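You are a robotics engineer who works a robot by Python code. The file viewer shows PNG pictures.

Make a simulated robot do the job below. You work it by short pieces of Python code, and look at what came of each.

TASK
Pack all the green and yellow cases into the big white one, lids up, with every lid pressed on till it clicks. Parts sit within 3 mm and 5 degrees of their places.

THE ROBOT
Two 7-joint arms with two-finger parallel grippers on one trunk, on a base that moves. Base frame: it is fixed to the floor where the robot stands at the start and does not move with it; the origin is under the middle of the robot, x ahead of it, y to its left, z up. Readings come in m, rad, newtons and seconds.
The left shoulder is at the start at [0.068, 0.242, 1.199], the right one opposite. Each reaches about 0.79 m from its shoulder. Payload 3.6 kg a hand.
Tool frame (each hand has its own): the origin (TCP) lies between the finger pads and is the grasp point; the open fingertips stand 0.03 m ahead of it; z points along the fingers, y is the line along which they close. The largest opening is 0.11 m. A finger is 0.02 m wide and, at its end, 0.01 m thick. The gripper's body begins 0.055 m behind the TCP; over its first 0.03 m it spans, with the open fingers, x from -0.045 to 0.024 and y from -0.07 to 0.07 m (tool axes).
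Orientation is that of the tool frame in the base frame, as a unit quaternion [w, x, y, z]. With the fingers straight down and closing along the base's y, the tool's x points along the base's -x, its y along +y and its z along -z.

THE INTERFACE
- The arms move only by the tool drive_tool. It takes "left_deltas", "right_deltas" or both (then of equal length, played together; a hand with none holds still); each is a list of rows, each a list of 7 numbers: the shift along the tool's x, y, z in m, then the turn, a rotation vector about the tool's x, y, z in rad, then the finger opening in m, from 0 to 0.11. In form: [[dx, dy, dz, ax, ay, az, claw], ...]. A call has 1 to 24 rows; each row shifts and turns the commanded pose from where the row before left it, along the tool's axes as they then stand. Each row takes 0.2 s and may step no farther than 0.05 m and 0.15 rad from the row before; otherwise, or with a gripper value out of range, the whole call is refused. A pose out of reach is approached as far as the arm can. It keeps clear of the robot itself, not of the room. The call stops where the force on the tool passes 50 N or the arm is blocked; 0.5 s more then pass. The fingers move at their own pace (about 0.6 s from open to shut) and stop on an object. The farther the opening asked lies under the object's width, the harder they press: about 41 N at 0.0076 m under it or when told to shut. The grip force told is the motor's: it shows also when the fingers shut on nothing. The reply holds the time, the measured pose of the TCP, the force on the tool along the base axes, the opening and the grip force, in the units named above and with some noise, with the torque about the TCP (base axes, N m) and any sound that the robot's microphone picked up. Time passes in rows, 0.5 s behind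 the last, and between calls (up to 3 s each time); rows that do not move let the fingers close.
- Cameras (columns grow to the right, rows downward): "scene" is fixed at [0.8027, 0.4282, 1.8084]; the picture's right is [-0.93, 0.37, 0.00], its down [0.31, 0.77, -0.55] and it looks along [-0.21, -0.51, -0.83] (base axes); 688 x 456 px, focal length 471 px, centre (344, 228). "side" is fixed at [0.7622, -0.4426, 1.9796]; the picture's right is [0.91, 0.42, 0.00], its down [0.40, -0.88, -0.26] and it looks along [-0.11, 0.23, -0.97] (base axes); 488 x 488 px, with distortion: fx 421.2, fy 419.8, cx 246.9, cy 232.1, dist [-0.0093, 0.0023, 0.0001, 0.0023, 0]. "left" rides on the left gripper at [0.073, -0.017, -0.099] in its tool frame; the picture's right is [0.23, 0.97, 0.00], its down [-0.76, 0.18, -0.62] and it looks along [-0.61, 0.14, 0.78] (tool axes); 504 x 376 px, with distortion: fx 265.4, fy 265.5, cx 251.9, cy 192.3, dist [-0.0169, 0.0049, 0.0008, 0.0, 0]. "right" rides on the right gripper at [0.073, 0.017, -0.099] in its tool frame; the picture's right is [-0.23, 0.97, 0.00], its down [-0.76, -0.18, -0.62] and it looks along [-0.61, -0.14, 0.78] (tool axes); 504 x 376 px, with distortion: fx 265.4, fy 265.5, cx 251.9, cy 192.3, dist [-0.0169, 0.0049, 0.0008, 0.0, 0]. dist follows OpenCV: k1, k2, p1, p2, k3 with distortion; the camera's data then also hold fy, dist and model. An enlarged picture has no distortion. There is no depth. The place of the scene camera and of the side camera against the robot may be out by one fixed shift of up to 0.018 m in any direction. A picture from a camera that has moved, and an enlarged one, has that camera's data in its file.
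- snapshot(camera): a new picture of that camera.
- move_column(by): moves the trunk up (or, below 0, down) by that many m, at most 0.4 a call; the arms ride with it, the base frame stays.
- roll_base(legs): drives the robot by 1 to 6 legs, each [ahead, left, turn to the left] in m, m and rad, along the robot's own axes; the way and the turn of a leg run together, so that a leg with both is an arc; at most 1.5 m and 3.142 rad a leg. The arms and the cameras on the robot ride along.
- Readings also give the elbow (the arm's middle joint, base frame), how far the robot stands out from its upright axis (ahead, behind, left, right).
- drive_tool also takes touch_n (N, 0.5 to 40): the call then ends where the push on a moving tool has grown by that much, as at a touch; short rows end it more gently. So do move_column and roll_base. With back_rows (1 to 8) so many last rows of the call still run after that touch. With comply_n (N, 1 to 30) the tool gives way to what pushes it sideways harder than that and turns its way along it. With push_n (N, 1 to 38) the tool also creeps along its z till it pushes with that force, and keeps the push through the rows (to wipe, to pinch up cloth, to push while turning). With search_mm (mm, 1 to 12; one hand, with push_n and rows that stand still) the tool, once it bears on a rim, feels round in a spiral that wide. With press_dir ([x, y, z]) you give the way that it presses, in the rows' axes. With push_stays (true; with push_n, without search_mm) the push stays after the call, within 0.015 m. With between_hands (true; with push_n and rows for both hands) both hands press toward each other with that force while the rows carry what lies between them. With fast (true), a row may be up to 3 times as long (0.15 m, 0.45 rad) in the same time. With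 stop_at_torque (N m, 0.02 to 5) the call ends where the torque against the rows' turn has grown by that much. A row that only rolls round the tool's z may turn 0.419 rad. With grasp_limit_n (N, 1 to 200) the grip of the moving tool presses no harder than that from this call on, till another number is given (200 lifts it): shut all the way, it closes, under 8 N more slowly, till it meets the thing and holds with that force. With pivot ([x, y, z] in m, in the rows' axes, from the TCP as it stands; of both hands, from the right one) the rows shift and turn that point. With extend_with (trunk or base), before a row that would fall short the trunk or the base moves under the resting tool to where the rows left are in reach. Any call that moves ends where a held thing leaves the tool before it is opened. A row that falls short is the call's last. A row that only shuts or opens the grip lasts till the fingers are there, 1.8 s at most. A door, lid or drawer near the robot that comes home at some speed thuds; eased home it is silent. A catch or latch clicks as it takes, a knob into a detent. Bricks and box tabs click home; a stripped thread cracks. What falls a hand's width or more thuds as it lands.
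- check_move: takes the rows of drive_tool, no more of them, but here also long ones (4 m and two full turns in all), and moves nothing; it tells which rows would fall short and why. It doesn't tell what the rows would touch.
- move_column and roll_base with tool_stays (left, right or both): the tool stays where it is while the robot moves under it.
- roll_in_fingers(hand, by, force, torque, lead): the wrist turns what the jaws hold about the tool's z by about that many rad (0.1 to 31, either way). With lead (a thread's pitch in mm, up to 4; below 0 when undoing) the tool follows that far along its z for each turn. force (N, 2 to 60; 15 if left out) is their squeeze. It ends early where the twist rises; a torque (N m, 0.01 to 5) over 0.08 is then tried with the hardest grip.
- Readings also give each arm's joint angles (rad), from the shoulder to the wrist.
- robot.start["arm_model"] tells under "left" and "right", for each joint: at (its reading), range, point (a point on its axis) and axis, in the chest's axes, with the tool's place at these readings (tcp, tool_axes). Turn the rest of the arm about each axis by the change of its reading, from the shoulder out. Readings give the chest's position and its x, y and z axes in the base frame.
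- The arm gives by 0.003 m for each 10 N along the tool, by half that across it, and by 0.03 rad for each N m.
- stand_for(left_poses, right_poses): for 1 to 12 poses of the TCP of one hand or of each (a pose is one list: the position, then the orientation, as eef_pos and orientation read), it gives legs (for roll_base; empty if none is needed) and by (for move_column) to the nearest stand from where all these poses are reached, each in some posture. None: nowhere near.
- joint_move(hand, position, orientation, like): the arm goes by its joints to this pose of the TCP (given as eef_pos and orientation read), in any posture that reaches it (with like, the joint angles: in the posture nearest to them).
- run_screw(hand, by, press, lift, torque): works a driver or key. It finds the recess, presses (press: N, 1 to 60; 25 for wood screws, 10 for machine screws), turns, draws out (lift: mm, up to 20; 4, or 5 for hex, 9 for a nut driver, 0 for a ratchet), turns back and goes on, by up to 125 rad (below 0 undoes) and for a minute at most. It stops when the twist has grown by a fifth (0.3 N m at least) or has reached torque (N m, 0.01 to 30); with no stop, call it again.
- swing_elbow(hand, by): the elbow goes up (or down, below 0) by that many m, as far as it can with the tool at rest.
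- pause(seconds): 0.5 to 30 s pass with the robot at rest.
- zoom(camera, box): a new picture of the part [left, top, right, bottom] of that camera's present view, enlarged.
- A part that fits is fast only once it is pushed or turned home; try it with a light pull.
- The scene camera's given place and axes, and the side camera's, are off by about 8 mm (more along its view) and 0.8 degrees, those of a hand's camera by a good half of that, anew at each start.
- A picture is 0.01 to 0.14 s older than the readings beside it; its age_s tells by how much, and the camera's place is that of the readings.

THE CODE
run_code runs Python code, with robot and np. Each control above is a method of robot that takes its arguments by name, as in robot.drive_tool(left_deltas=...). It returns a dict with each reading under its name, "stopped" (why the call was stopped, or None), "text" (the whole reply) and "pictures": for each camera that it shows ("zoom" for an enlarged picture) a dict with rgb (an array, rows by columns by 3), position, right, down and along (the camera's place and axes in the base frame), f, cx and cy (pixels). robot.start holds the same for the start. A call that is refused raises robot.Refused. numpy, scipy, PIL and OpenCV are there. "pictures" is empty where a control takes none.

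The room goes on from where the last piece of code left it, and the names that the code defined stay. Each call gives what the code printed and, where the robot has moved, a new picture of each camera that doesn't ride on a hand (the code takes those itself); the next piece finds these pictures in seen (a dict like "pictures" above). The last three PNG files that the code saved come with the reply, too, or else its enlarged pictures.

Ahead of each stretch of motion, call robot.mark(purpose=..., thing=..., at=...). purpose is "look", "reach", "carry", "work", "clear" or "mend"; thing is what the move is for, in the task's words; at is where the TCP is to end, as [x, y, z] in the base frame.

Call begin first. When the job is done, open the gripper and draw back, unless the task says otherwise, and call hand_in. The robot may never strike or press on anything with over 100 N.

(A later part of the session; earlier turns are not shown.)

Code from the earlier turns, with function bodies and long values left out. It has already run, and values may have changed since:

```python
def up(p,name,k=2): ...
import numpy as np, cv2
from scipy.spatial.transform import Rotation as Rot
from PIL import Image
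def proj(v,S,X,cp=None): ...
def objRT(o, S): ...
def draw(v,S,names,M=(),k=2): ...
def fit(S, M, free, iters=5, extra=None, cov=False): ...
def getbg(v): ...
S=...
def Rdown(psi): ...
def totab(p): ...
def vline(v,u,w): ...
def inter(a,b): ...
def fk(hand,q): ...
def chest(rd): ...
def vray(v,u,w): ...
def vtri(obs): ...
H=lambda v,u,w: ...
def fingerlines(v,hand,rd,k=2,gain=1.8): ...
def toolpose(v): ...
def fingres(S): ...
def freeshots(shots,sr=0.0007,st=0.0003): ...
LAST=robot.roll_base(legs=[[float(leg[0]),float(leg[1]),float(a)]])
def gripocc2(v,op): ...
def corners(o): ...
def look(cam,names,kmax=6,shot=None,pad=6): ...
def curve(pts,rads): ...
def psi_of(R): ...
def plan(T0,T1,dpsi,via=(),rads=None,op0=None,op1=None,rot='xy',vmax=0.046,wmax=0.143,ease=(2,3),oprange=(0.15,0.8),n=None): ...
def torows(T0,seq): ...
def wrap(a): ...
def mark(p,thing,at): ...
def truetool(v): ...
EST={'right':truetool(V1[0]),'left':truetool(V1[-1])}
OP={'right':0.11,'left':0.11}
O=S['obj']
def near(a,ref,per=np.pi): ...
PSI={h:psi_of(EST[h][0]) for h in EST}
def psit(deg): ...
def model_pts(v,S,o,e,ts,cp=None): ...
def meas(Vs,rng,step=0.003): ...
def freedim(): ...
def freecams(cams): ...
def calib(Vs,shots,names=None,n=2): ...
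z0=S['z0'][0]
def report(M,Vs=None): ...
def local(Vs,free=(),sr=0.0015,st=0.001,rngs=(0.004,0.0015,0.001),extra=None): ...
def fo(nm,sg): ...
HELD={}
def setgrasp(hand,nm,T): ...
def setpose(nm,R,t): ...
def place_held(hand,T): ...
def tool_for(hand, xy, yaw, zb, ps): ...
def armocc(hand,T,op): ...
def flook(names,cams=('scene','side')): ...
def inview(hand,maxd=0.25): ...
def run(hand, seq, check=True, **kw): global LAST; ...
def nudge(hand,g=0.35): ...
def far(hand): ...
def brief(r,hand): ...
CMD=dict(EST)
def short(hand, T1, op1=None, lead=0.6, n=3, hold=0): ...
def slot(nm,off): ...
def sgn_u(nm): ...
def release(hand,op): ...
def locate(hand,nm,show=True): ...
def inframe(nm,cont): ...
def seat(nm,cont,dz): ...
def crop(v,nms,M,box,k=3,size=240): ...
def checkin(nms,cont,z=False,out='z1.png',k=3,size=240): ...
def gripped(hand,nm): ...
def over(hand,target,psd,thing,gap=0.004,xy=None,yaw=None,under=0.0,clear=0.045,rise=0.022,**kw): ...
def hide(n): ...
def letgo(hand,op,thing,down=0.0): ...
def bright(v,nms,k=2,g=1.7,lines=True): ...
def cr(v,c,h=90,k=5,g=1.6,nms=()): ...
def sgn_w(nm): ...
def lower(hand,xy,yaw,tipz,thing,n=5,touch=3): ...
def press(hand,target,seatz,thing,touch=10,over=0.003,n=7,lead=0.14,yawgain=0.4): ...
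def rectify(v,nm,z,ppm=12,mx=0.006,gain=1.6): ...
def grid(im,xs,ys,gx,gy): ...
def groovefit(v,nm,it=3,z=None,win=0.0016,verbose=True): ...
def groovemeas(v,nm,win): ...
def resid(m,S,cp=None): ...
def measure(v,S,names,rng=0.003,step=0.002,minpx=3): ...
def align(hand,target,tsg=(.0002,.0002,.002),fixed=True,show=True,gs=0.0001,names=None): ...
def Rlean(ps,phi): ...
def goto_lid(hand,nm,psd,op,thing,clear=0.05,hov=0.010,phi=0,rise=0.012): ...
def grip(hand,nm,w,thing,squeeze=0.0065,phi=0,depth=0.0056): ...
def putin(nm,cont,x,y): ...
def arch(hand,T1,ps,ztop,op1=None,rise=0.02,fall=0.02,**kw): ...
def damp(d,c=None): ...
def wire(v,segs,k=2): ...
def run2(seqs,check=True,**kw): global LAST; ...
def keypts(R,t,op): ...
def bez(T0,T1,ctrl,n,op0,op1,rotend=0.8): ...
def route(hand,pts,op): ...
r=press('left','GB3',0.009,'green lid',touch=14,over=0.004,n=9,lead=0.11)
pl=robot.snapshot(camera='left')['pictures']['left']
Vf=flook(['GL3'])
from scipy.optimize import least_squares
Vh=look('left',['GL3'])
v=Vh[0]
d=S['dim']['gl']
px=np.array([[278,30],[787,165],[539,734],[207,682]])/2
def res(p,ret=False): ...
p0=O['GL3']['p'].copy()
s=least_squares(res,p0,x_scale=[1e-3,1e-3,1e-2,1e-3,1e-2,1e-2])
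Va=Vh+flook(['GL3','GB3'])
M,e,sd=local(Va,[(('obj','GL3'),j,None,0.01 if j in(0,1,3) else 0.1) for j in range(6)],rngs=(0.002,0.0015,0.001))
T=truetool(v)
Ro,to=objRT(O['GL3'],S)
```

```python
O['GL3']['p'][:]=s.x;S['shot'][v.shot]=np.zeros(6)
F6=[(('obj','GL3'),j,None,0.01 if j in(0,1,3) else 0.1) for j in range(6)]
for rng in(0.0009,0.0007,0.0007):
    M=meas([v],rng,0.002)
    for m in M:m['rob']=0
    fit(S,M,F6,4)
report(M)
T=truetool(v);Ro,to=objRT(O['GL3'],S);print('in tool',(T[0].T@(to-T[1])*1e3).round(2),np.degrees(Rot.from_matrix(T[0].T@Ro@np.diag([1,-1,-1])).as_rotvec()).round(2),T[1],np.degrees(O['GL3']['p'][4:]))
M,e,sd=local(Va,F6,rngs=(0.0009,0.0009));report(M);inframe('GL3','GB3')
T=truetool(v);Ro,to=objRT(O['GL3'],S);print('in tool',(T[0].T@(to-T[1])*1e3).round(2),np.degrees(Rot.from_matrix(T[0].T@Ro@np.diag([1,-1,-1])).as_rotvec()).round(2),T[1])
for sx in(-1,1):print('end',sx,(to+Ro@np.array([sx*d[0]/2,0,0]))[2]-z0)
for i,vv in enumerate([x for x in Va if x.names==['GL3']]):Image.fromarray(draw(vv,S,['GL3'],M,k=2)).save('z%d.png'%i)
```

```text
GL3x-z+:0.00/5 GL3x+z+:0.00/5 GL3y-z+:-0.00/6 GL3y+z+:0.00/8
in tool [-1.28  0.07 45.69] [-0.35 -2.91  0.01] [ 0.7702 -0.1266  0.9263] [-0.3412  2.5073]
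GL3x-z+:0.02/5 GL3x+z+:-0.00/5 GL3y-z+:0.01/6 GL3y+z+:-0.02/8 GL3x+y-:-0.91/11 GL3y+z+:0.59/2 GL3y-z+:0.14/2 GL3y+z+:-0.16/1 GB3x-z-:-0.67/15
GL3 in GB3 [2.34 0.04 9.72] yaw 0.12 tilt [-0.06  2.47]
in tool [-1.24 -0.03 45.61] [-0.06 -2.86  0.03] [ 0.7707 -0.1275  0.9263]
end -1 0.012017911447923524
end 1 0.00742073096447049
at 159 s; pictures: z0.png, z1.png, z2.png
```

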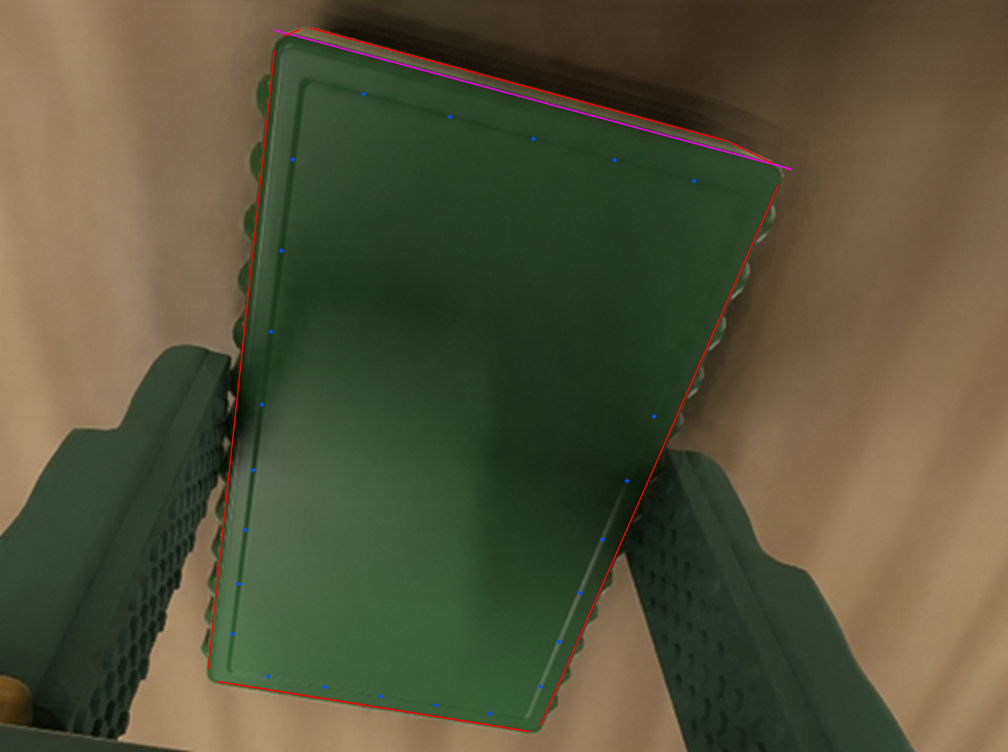

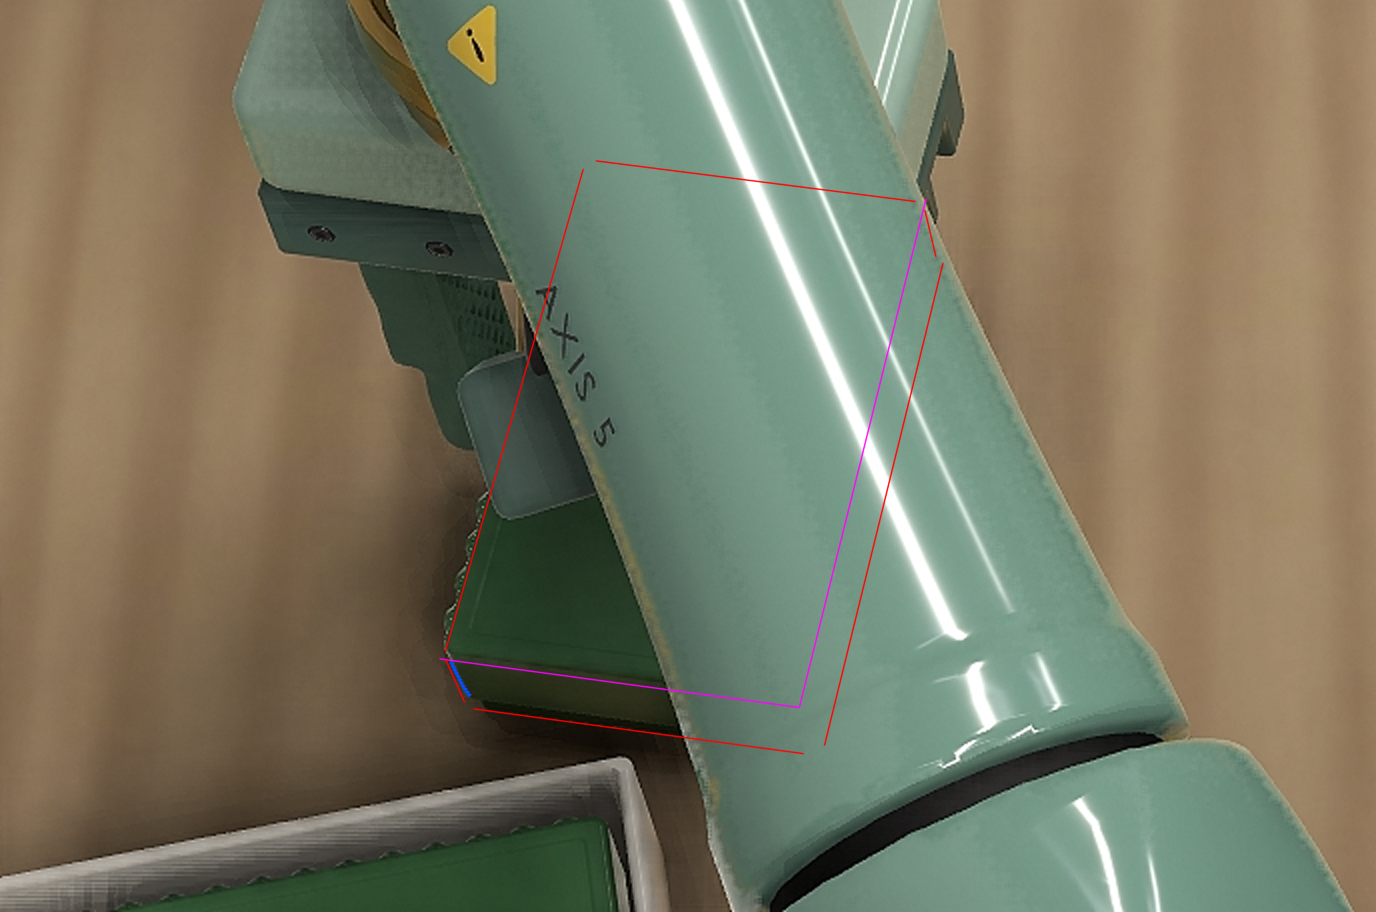

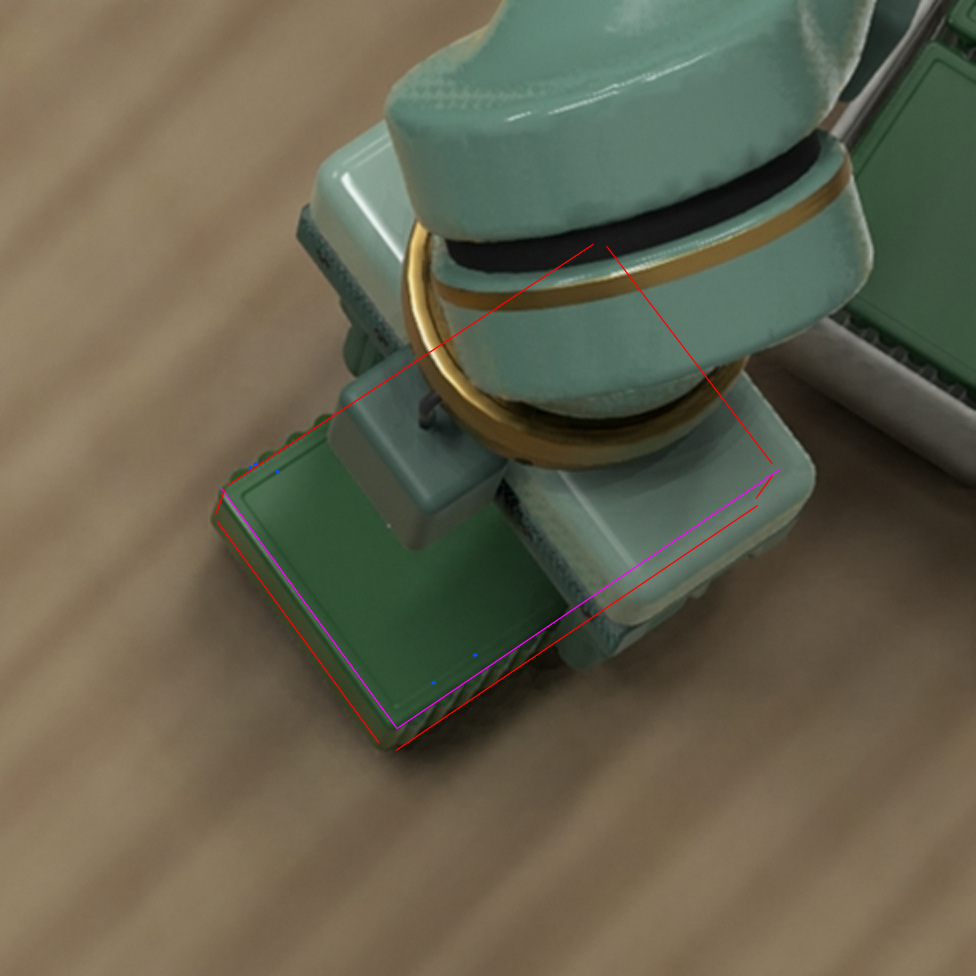

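```python
setgrasp('left','GL3',T)
R,t=T[0],np.array(LAST['left_eef_pos'])*0.7+T[1]*0.3;EST['left']=(R,t)
ax=np.r_[np.cos(O['GB3']['p'][2]),np.sin(O['GB3']['p'][2]),0];ay=np.cross([0,0,1],ax)
pv=np.r_[t[:2],z0+0.030]+ax*0.050;seq=[]
for a,dz in[(0.35,0),(0.7,0.0003),(1,0.001),(1,0.002),(1,0.003),(1,0.004),(1,0.005)]:
    Q=Rot.from_rotvec(-ay*np.radians(2.6)*a).as_matrix();seq.append((Q@R,pv+Q@(t-pv)-[0,0,dz],OP['left']))
print(np.round(torows(EST['left'],seq),4))
mark('mend','green lid',seq[2][1]);r=run('left',seq,touch_n=20)
```

```text
grasp GL3 [-1.24 -0.03 45.61] yaw/tilt deg [ 0.03  2.86 -0.06]
[[-0.0004 -0.      0.0008 -0.      0.0159 -0.      0.0619]
 [-0.0004 -0.      0.0011 -0.      0.0159 -0.      0.0619]
 [-0.0004 -0.      0.0014 -0.      0.0136 -0.      0.0619]
 [-0.0001 -0.      0.001   0.      0.      0.      0.0619]
 [-0.0001 -0.      0.001   0.      0.      0.      0.0619]
 [-0.0001 -0.      0.001   0.      0.      0.      0.0619]
 [-0.0001 -0.      0.001   0.      0.      0.      0.0619]]
t 160.3 left pos [0.7695, -0.1308, 0.9254] read-est mm [-0.5 -1.5  4.9] deg [-0.07 -0.08 -0.03] F [0.5, -0.7, 11.3] T [0.08, 0.04, 0.01] open 0.0689 grip 40.6
   q [1.234, -0.211, -1.185, 1.154, 1.745, -2.297, 0.25] elbow(tab) [0.652 0.359 1.076] chest [0.4047, 0.0959, 1.2016] stopped None
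   >> heard : snap
at 160 s; pictures: scene, side
```

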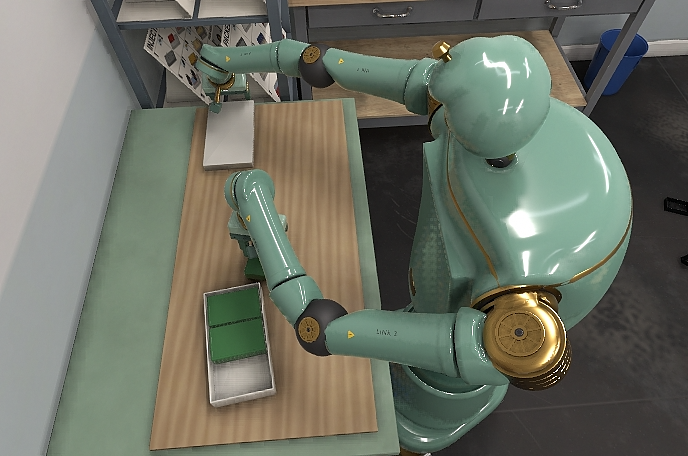

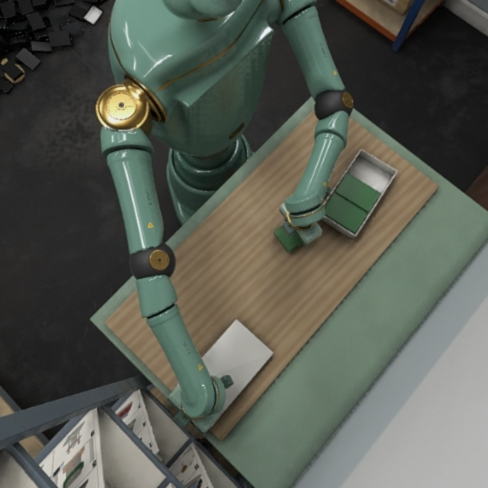

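```python
Ecmd=EST['left'];CMD['left']=Ecmd
EST['left']=(Ecmd[0],np.array(LAST['left_eef_pos']))
Vs,M=align('left','GB3',tsg=(.001,.001,.02),gs=0.0004)
print(CMD['left'][1],EST['left'][1])
```

```text
left GL3x-z+:0.01/5 GL3x+z+:0.01/5 GL3y-z+:0.10/8 GL3y+z+:-0.02/8
scene GL3y-z+:0.52/2 GL3x+y-:0.08/11 GL3x+z+:0.01/2 GL3y-z+:-0.03/1
side GL3y-z-:0.02/5 GL3x-z+:-0.04/5
fit 0.039 sd [1.48 1.47 1.47 0.25 0.22 0.35] shot [-0.25  0.19 -0.07 -0.87 -1.48 -0.84] tie [-0.   0.   0.1  0.2  0.2  0. ]
true-est mm [-0.19  0.4  -0.6 ] deg [-0.18 -0.01 -0.02]
grasp GL3 [-1.22 -0.01 45.59] yaw/tilt deg [ 0.03  2.8  -0.15]
held in target frame mm [ 1.1  -0.31  8.24] yaw 0.1 tilt [-0.25 -0.04]
[ 0.77   -0.1293  0.9205] [ 0.7693 -0.1304  0.9248]
at 160 s; pictures: z0.png, z1.png, z2.png
```

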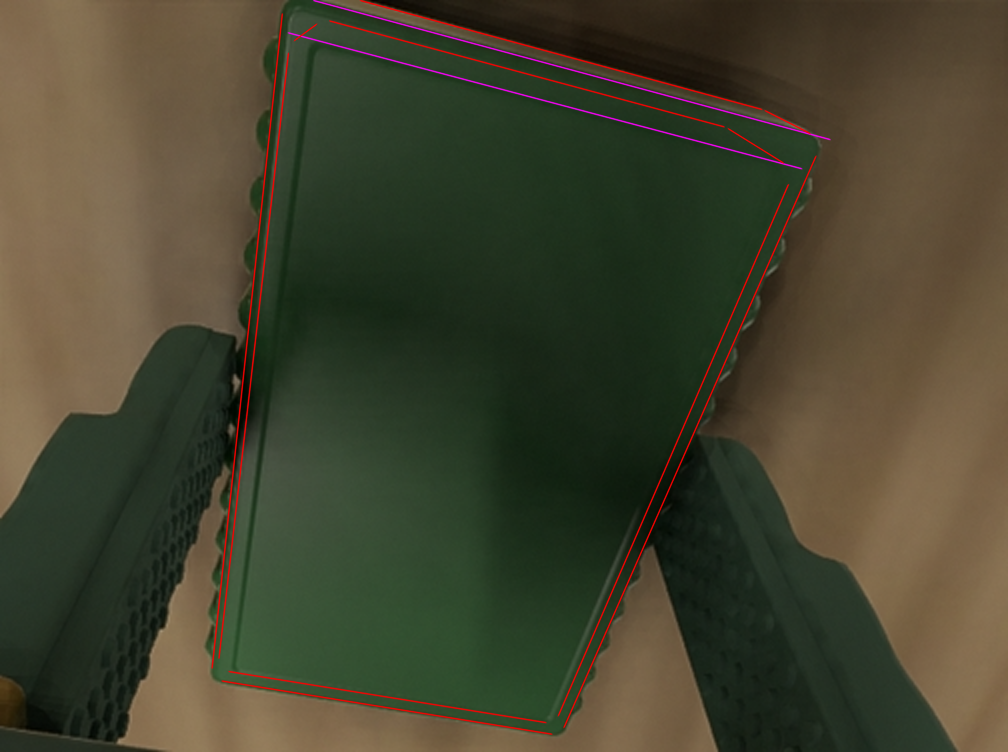

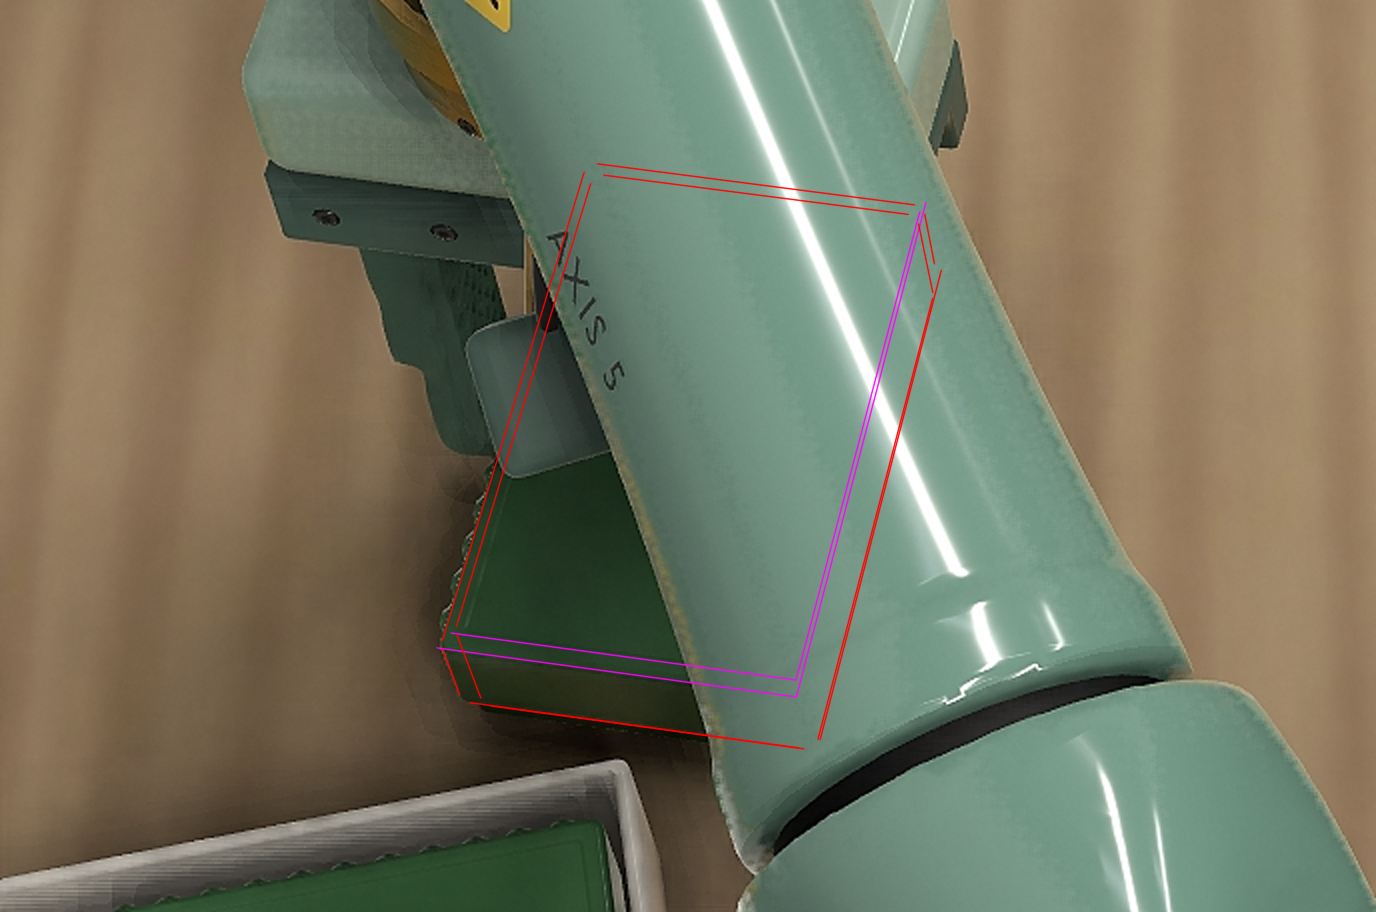

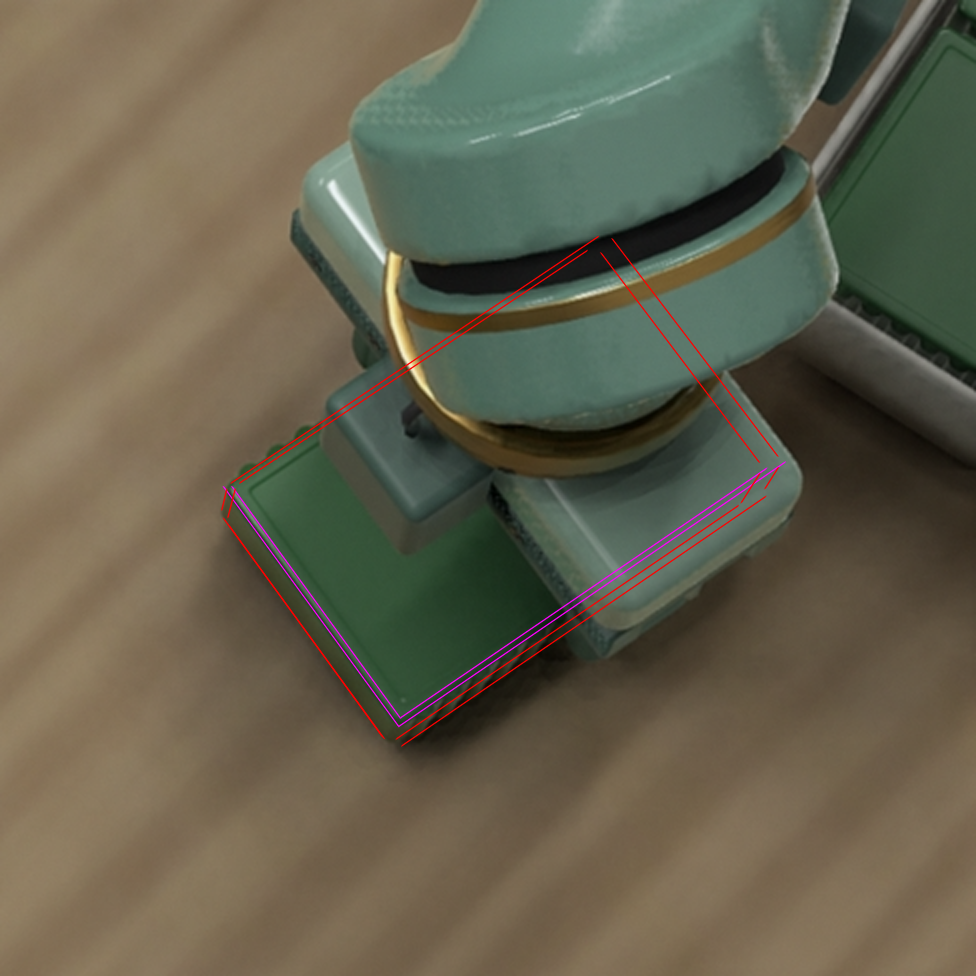

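```python
hide('GB3');CMD['left']=(EST['left'][0],np.r_[(CMD['left'][1][:2]+EST['left'][1][:2])/2,0.921])
xy=slot('WB',0.0733*sgn_w('WB'));yw=O['WB']['p'][2]+np.pi/2
far('left');T1,ps=tool_for('left',xy,yw,z0+0.0393+0.009+0.004,psit(-172))
seq=arch('left',T1,ps,max(z0+0.056+0.009+0.0456+0.012,T1[1][2]+0.035),rise=0.05,fall=0.018)
nm,Rg,tg_=HELD['left']
for Rr,tt,op in seq:
    C=(np.array([[sx*0.053,sy*0.035,-0.009] for sx in(-1,1) for sy in(-1,1)])@Rg.T+tg_)@Rr.T+tt
    print(np.round(totab(tt),3),'bottom',round(C[:,2].min()-z0,4),'max w',round(max(totab(c)[1] for c in C),3),round(np.degrees(psi_of(Rr))+17.6))
print(robot.check_move(left_deltas=torows(EST['left'],seq+[(T1[0],T1[1]-[0,0,0.03],OP['left'])]))['text'])
```

```text
[0.773 0.109 0.936] bottom 0.0099 max w 0.17 -103
[0.773 0.109 0.965] bottom 0.0391 max w 0.17 -103
[0.776 0.128 0.997] bottom 0.0709 max w 0.191 -108
[0.781 0.159 1.003] bottom 0.0774 max w 0.222 -116
[0.785 0.189 1.004] bottom 0.0782 max w 0.253 -124
[0.79  0.219 1.004] bottom 0.0782 max w 0.282 -132
[0.794 0.249 1.004] bottom 0.0782 max w 0.311 -139
[0.799 0.279 1.004] bottom 0.0782 max w 0.338 -147
[0.804 0.309 1.004] bottom 0.0782 max w 0.364 -155
[0.808 0.339 1.003] bottom 0.077 max w 0.389 197
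[0.812 0.362 0.999] bottom 0.0731 max w 0.407 191
[0.814 0.375 0.988] bottom 0.0623 max w 0.418 188
[0.814 0.375 0.977] bottom 0.0513 max w 0.418 188
[0.814 0.375 0.972] bottom 0.0465 max w 0.418 188
[0.814 0.375 0.969] bottom 0.0433 max w 0.418 188
every row is in reach
at 160 s; pictures: scene, side
```

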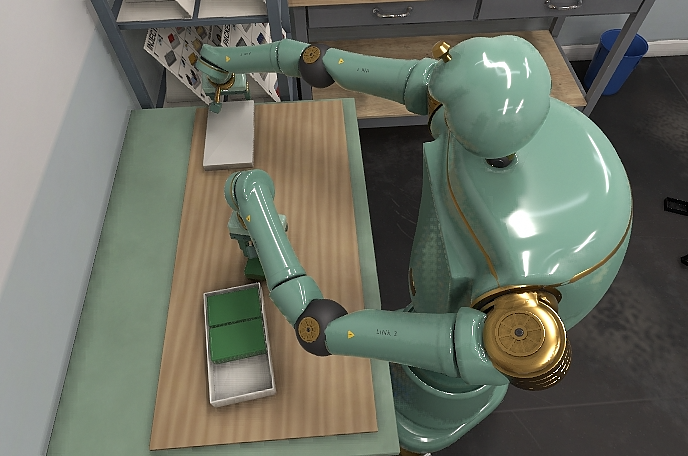

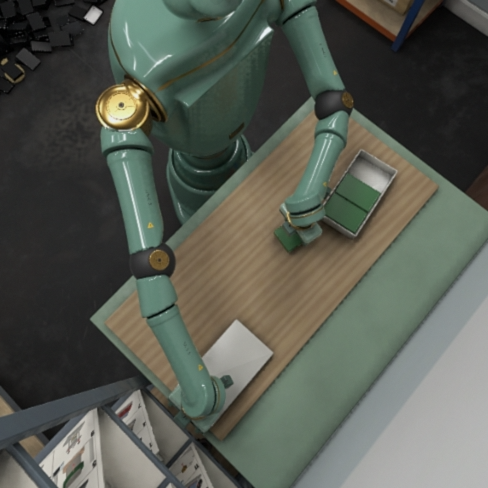

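```python
mark('carry','green case',T1[1]);r=run('left',seq);PSI['left']=ps
Vs,M=align('left','WB',gs=0.0002)
```

```text
t 163.6 left pos [0.8887, 0.1112, 0.967] read-est mm [-0.7 -0.5 -1.9] deg [0.21 0.15 0.2 ] F [1.0, 0.5, -1.3] T [-0.02, 0.01, -0.01] open 0.0689 grip 40.3
   q [1.189, 0.538, -0.988, 1.721, 2.037, -2.423, -1.091] elbow(tab) [0.634 0.591 1.072] chest [0.4053, 0.096, 1.2012] stopped None
left GL1x+z+:0.02/5 GL1y-z+:-0.05/5 GL1y+z+:0.39/5 GL2x-z+:-0.17/1 GL2x+z+:0.13/2 GL2y-z+:0.05/6 GL2y+z+:-0.03/4 GL3x-z+:-0.12/5 GL3x+z+:0.07/5 GL3y-z+:0.04/8 GL3y+z+:-0.00/8 WBy-z-:-0.03/32 WBy+z+:0.08/7 WBx-z+:-0.24/16 WBx+z+:0.02/24
scene WBy-z+:0.05/2 WBy+z-:-0.23/15 WBx-z+:0.15/10 WBx+z-:-0.06/9 WBx-y+:-0.09/19 WBx+y-:-0.17/19
side GL3x+z+:-0.04/4 GL3x-z+:-0.08/4 GL3x+z+:0.14/5 GL3y-z+:0.33/1 WBy-z+:0.14/40 WBy+z+:0.08/40 WBx-z-:-1.54/40 WBx-y-:-0.15/19 WBx-y+:-0.09/18
fit 0.106 sd [1.19 1.15 0.84 0.18 0.21 0.23] shot [-1.35  0.49  1.71  0.22 -0.87 -0.3 ] tie [ 1.4 -0.2  0.7 -0.3 -1.4  0.3]
true-est mm [-0.5  -0.56 -2.8 ] deg [0.07 0.29 0.19]
grasp GL3 [-1.03 -0.04 45.45] yaw/tilt deg [ 0.09  3.03 -0.1 ]
held in target frame mm [72.48  0.51 49.64] yaw 0.18 tilt [0.08 0.53]
at 164 s; pictures: scene, side, z0.png, z1.png, z2.png
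```

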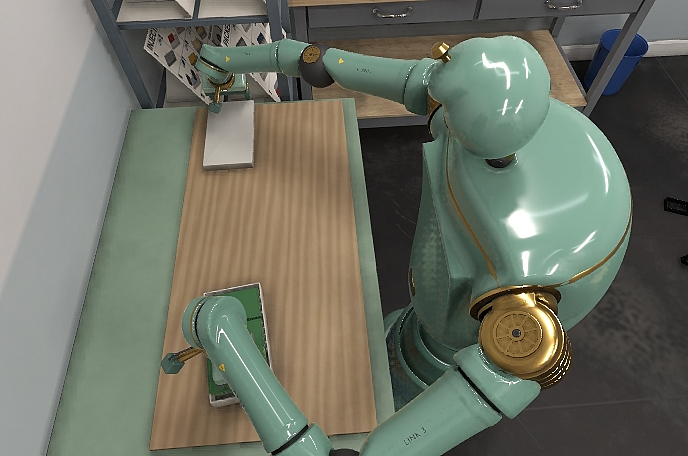

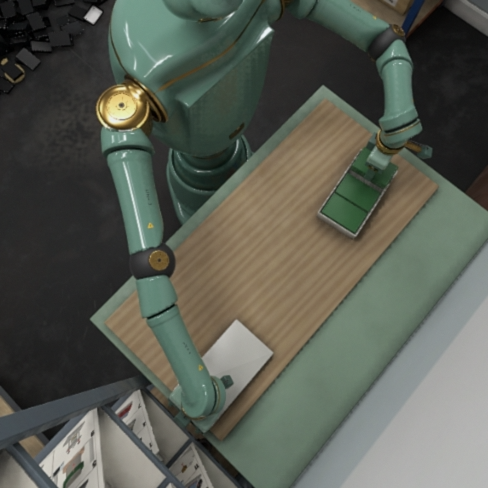

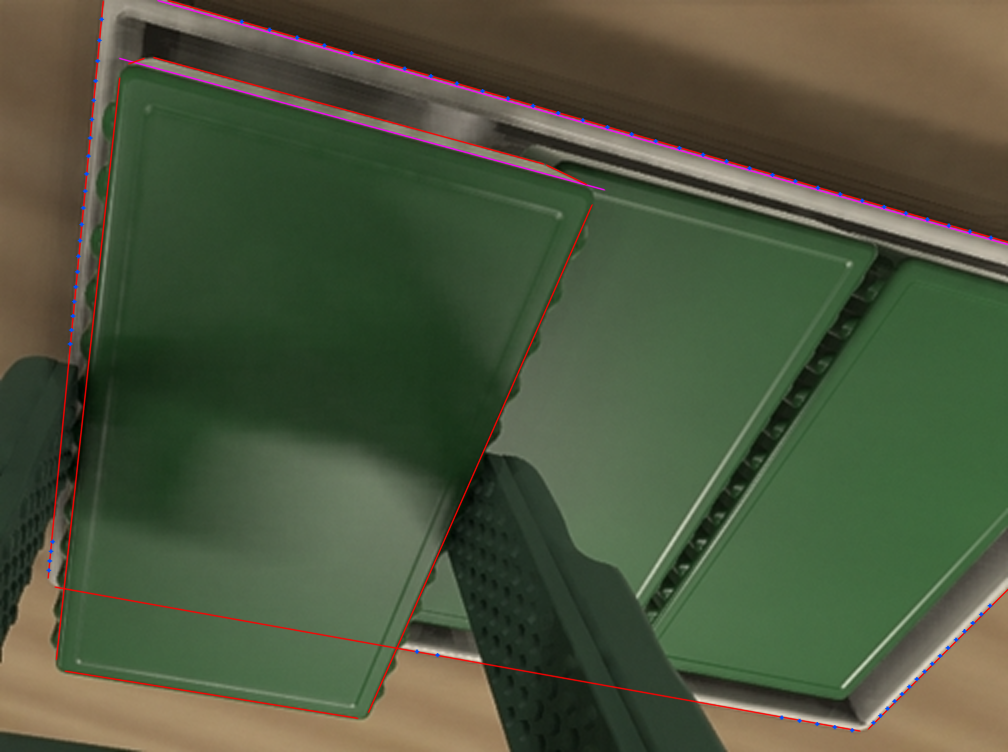

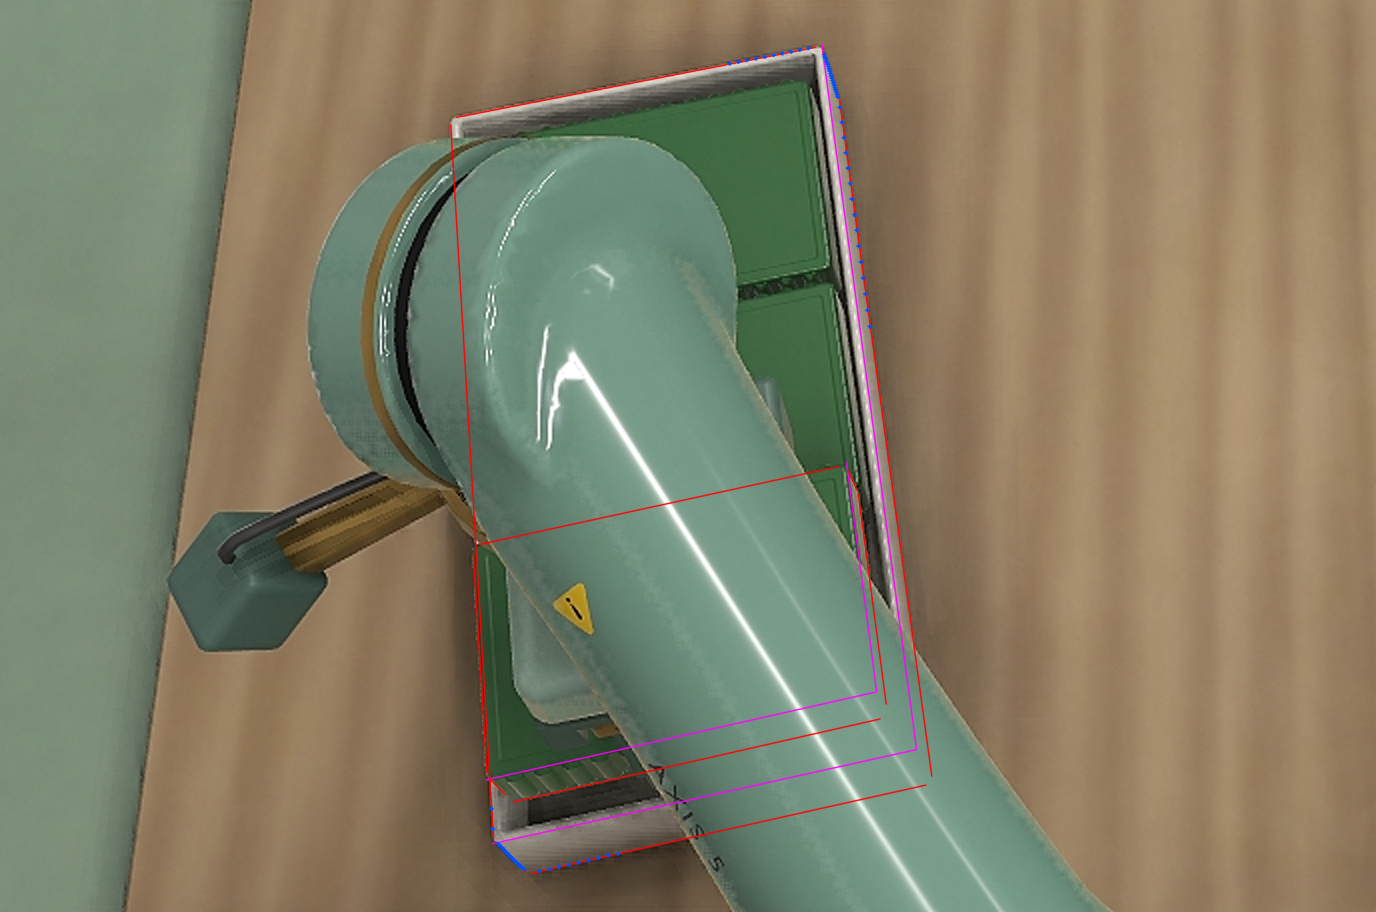

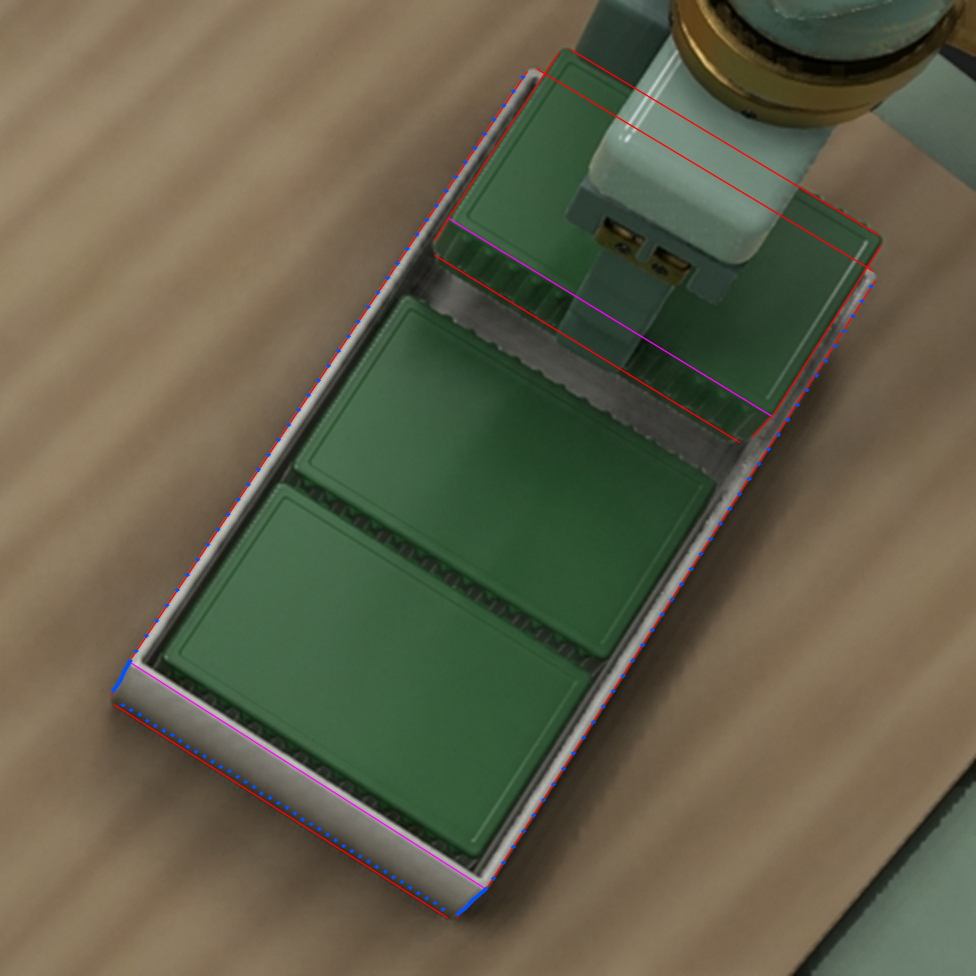

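```python
r=lower('left',slot('WB',0.0732*sgn_w('WB')),O['WB']['p'][2]+np.pi/2,z0+0.0396,'green case',n=7,touch=3.5)
Vs,M=align('left','WB',gs=0.0002)
R,t=EST['left'];print('tip',t[2]-0.03-z0)
```

```text
t 165.4 left pos [0.8914, 0.1114, 0.9421] read-est mm [ 2.2 -0.1  1.5] deg [ 0.27 -0.03 -0.34] F [-0.2, 0.6, -1.0] T [0.02, -0.04, 0.01] open 0.0689 grip 40.1
   q [1.119, 0.525, -0.958, 1.703, 1.944, -2.388, -1.162] elbow(tab) [0.625 0.587 1.056] chest [0.4053, 0.0959, 1.2012] stopped None
left GL1y-z+:0.15/5 GL1y+z+:-0.05/3 GL2x+z+:-0.67/2 GL2y-z+:-0.09/5 GL2y+z+:-0.05/2 GL3x+z+:-0.16/2 GL3y-z+:0.04/8 GL3y+z+:0.00/8 WBy+z+:-1.02/10 WBx-z+:-0.08/6 WBx+z+:0.24/22
scene GL3x+z+:0.16/14 WBy+z-:-0.18/16 WBx-z+:0.25/9 WBx+z-:-0.23/6 WBx-y+:-0.05/19 WBx+y-:-0.27/19
side GL3x-z+:0.82/1 GL3x+z+:0.49/4 GL3y-z+:0.41/1 WBy-z+:0.05/37 WBy+z+:0.14/38 WBx-z-:-1.42/39 WBx-y-:-0.25/19 WBx-y+:0.08/19
fit 0.171 sd [1.24 1.25 1.05 0.23 0.2  0.23] shot [-1.4   3.43 -4.67  1.56 -1.12  0.9 ] tie [ 1.3 -0.4 -0.  -0.2 -0.1  0.5]
true-est mm [3.84 1.08 2.42] deg [ 0.12  0.04 -0.73]
grasp GL3 [-0.76 -0.02 45.46] yaw/tilt deg [ 0.18  3.06 -0.06]
held in target frame mm [74.46 -3.56 26.57] yaw -0.78 tilt [0.23 0.61]
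tip 0.04202099895780853
at 165 s; pictures: scene, side, z0.png, z1.png, z2.png
```

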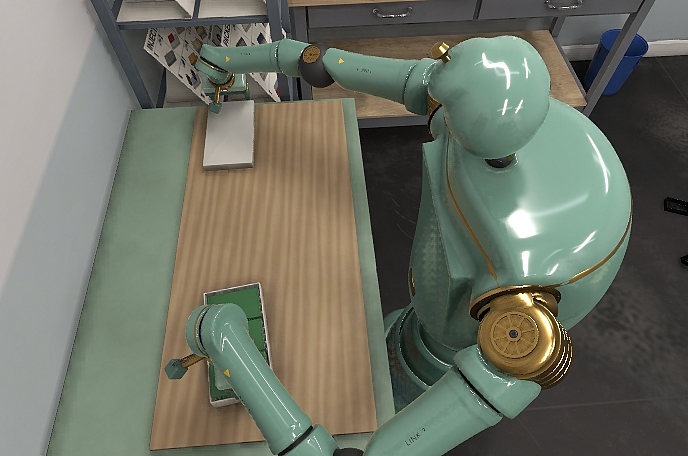

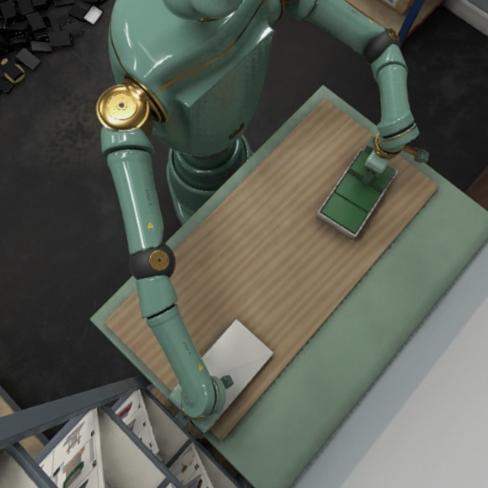

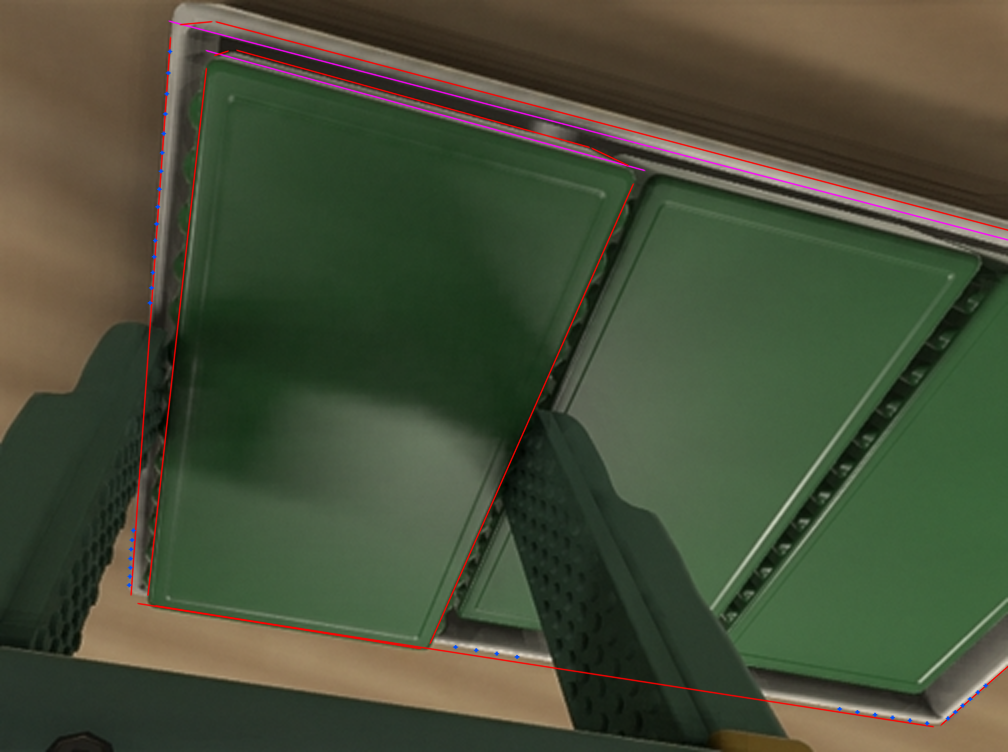

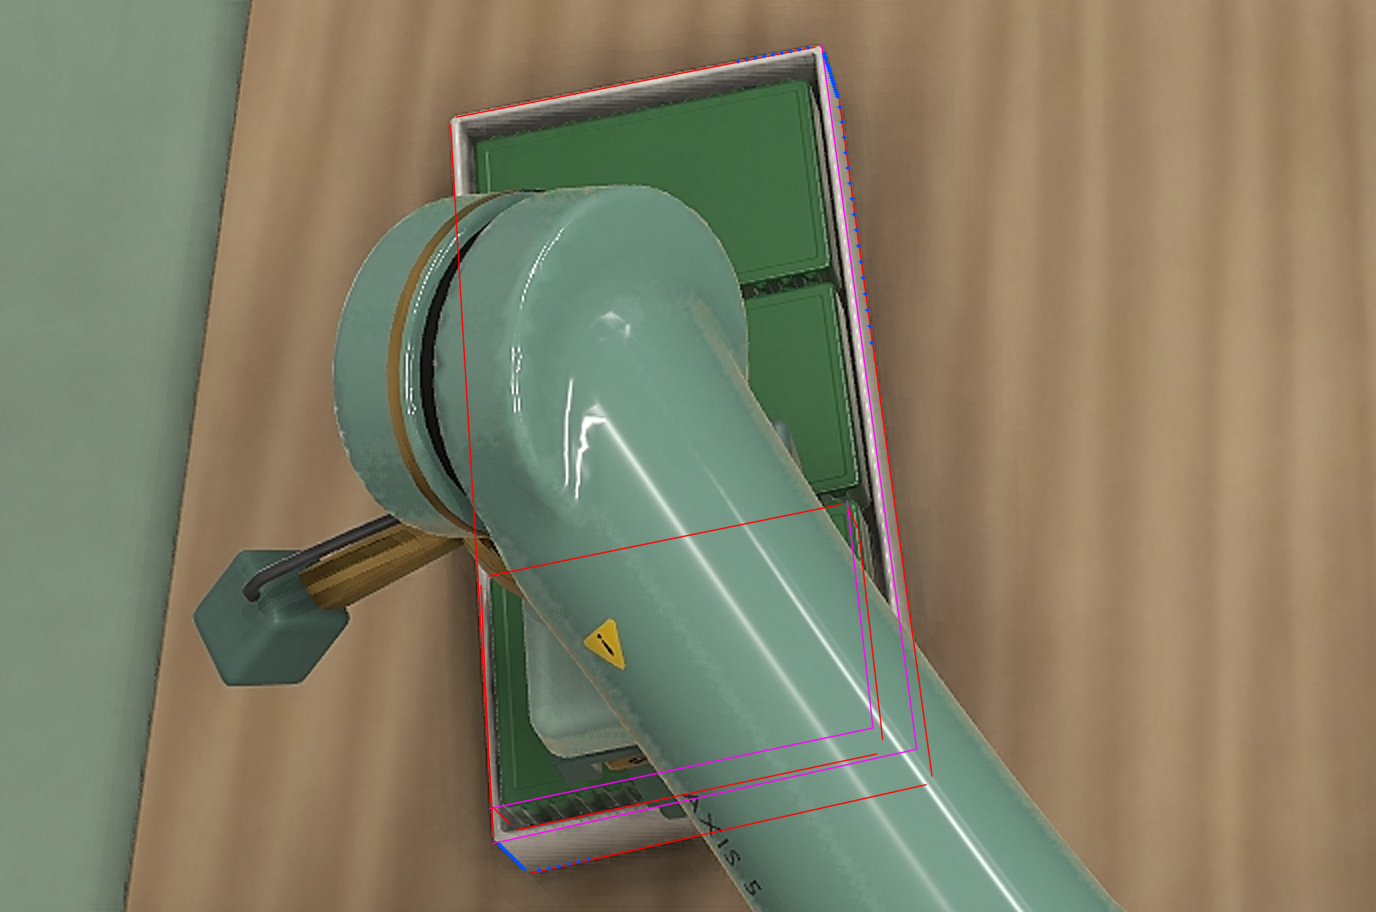

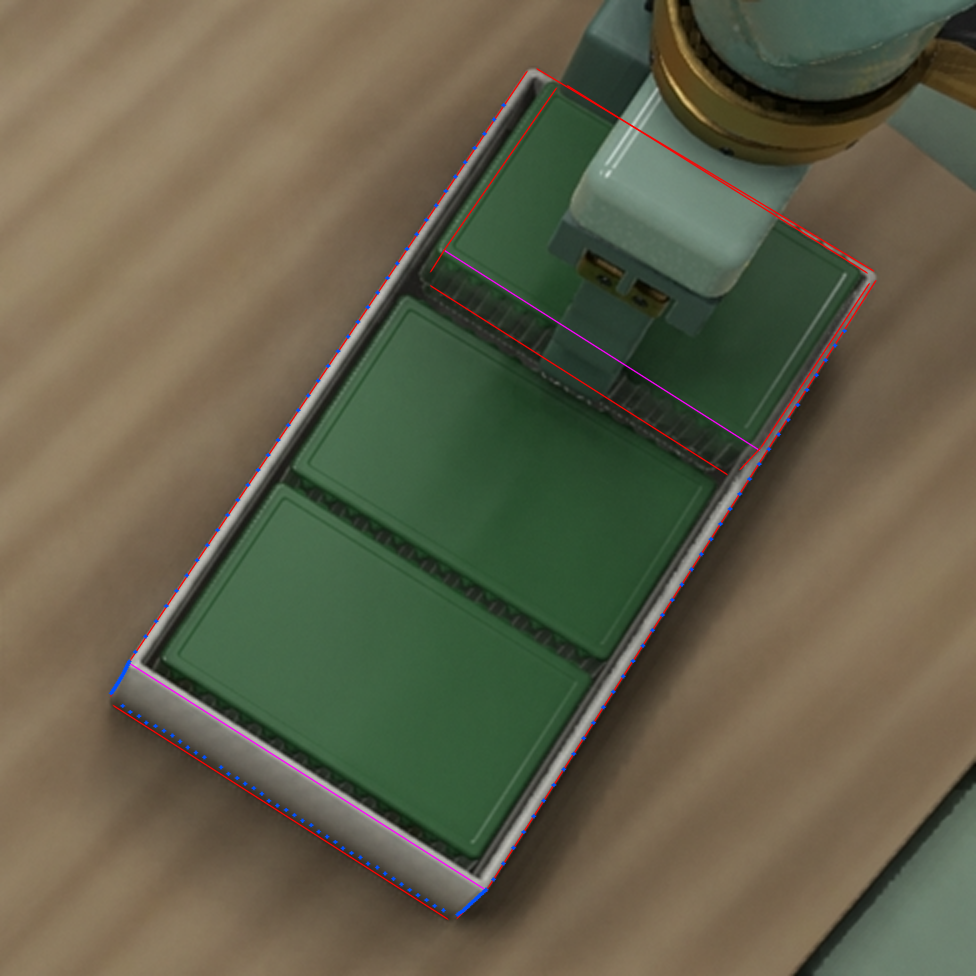

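```python
EST['left']=(EST['left'][0],np.array(LAST['left_eef_pos']))
Vs2=Vs;v0=[x for x in Vs if x.cam=='left'][0];S['shot'][v0.shot]=np.zeros(6)
EST['left']=truetool(v0);place_held('left',EST['left'])
inframe('GL3','WB')
for nm_,x_,y_ in(('GL1',-0.0004,-0.0003),('GL2',-0.0721,-0.0002)):putin(nm_,'WB',x_,y_)
Vh=[x for x in Vs if x.cam=='left']
M,e,sd=local([x for x in Vh if x.names!=['GL3']],[],rngs=(0.002,0.0015,0.001));report(M);print(S['shot'][v0.shot]*1e3)
EST['left']=truetool(v0);place_held('left',EST['left']);inframe('GL3','WB')
M,e,sd=local(Vs,[(('obj','GL3'),j,O['GL3']['p'][j],0.001 if j in(0,1,3) else 0.01) for j in range(6)],rngs=(0.001,0.001));report(M);inframe('GL3','WB')
EST['left']=truetool(v0);setgrasp('left','GL3',EST['left']);print('tip',EST['left'][1][2]-0.03-z0)
ims=[draw(v,S,['GL3','WB'],M,k=2) for v in Vs if v.names[0]=='WB']
Image.fromarray(ims[0]).save('z0.png');Image.fromarray(ims[2]).save('z1.png')
```

```text
GL3 in WB [75.28 -2.35 25.43] yaw -0.51 tilt [0.34 0.43]
GL1x+z+:0.06/5 GL1y-z+:0.13/5 GL1y+z+:0.09/3 GL2x+z+:0.11/2 GL2y-z+:0.06/5 GL2y+z+:0.04/2 WBy-z-:-0.30/28 WBy+z+:-0.05/10 WBx-z+:-0.43/6 WBx+z+:0.12/22
[-2.786   2.6013  2.3041 -1.4492 -0.0465  0.156 ]
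GL3 in WB [74.41 -0.68 25.77] yaw -0.38 tilt [0.16 0.55]
GL1x+z+:0.10/5 GL1y-z+:0.14/5 GL1y+z+:0.10/3 GL2x+z+:0.12/2 GL2y-z+:0.06/5 GL2y+z+:0.05/2 GL3x-z+:-0.00/5 GL3x+z+:-0.07/5 GL3y-z+:0.04/8 GL3y+z+:-0.00/8 WBy-z-:-0.24/28 WBy+z+:-0.06/9 WBx-z+:-0.42/6 WBx+z+:0.09/22 WBy-z+:0.22/7 WBy+z-:-0.18/16 WBx-z+:0.24/9 WBx+z-:-0.26/2 WBx-y+:-0.04/19 WBx+y-:-0.27/19 GL3x-z+:-0.02/3 GL3x+z+:0.14/4 GL3y-z+:0.16/1 WBy-z+:0.05/40 WBy+z+:0.14/38 WBx-z-:-1.42/39 WBx-y-:-0.25/19 WBx-y+:0.08/19
GL3 in WB [74.47 -0.47 25.88] yaw -0.39 tilt [0.41 0.76]
grasp GL3 [-1.04 -0.1  45.33] yaw/tilt deg [0.16 3.26 0.21]
tip 0.041217152061244766
at 165 s; pictures: z0.png, z1.png
```

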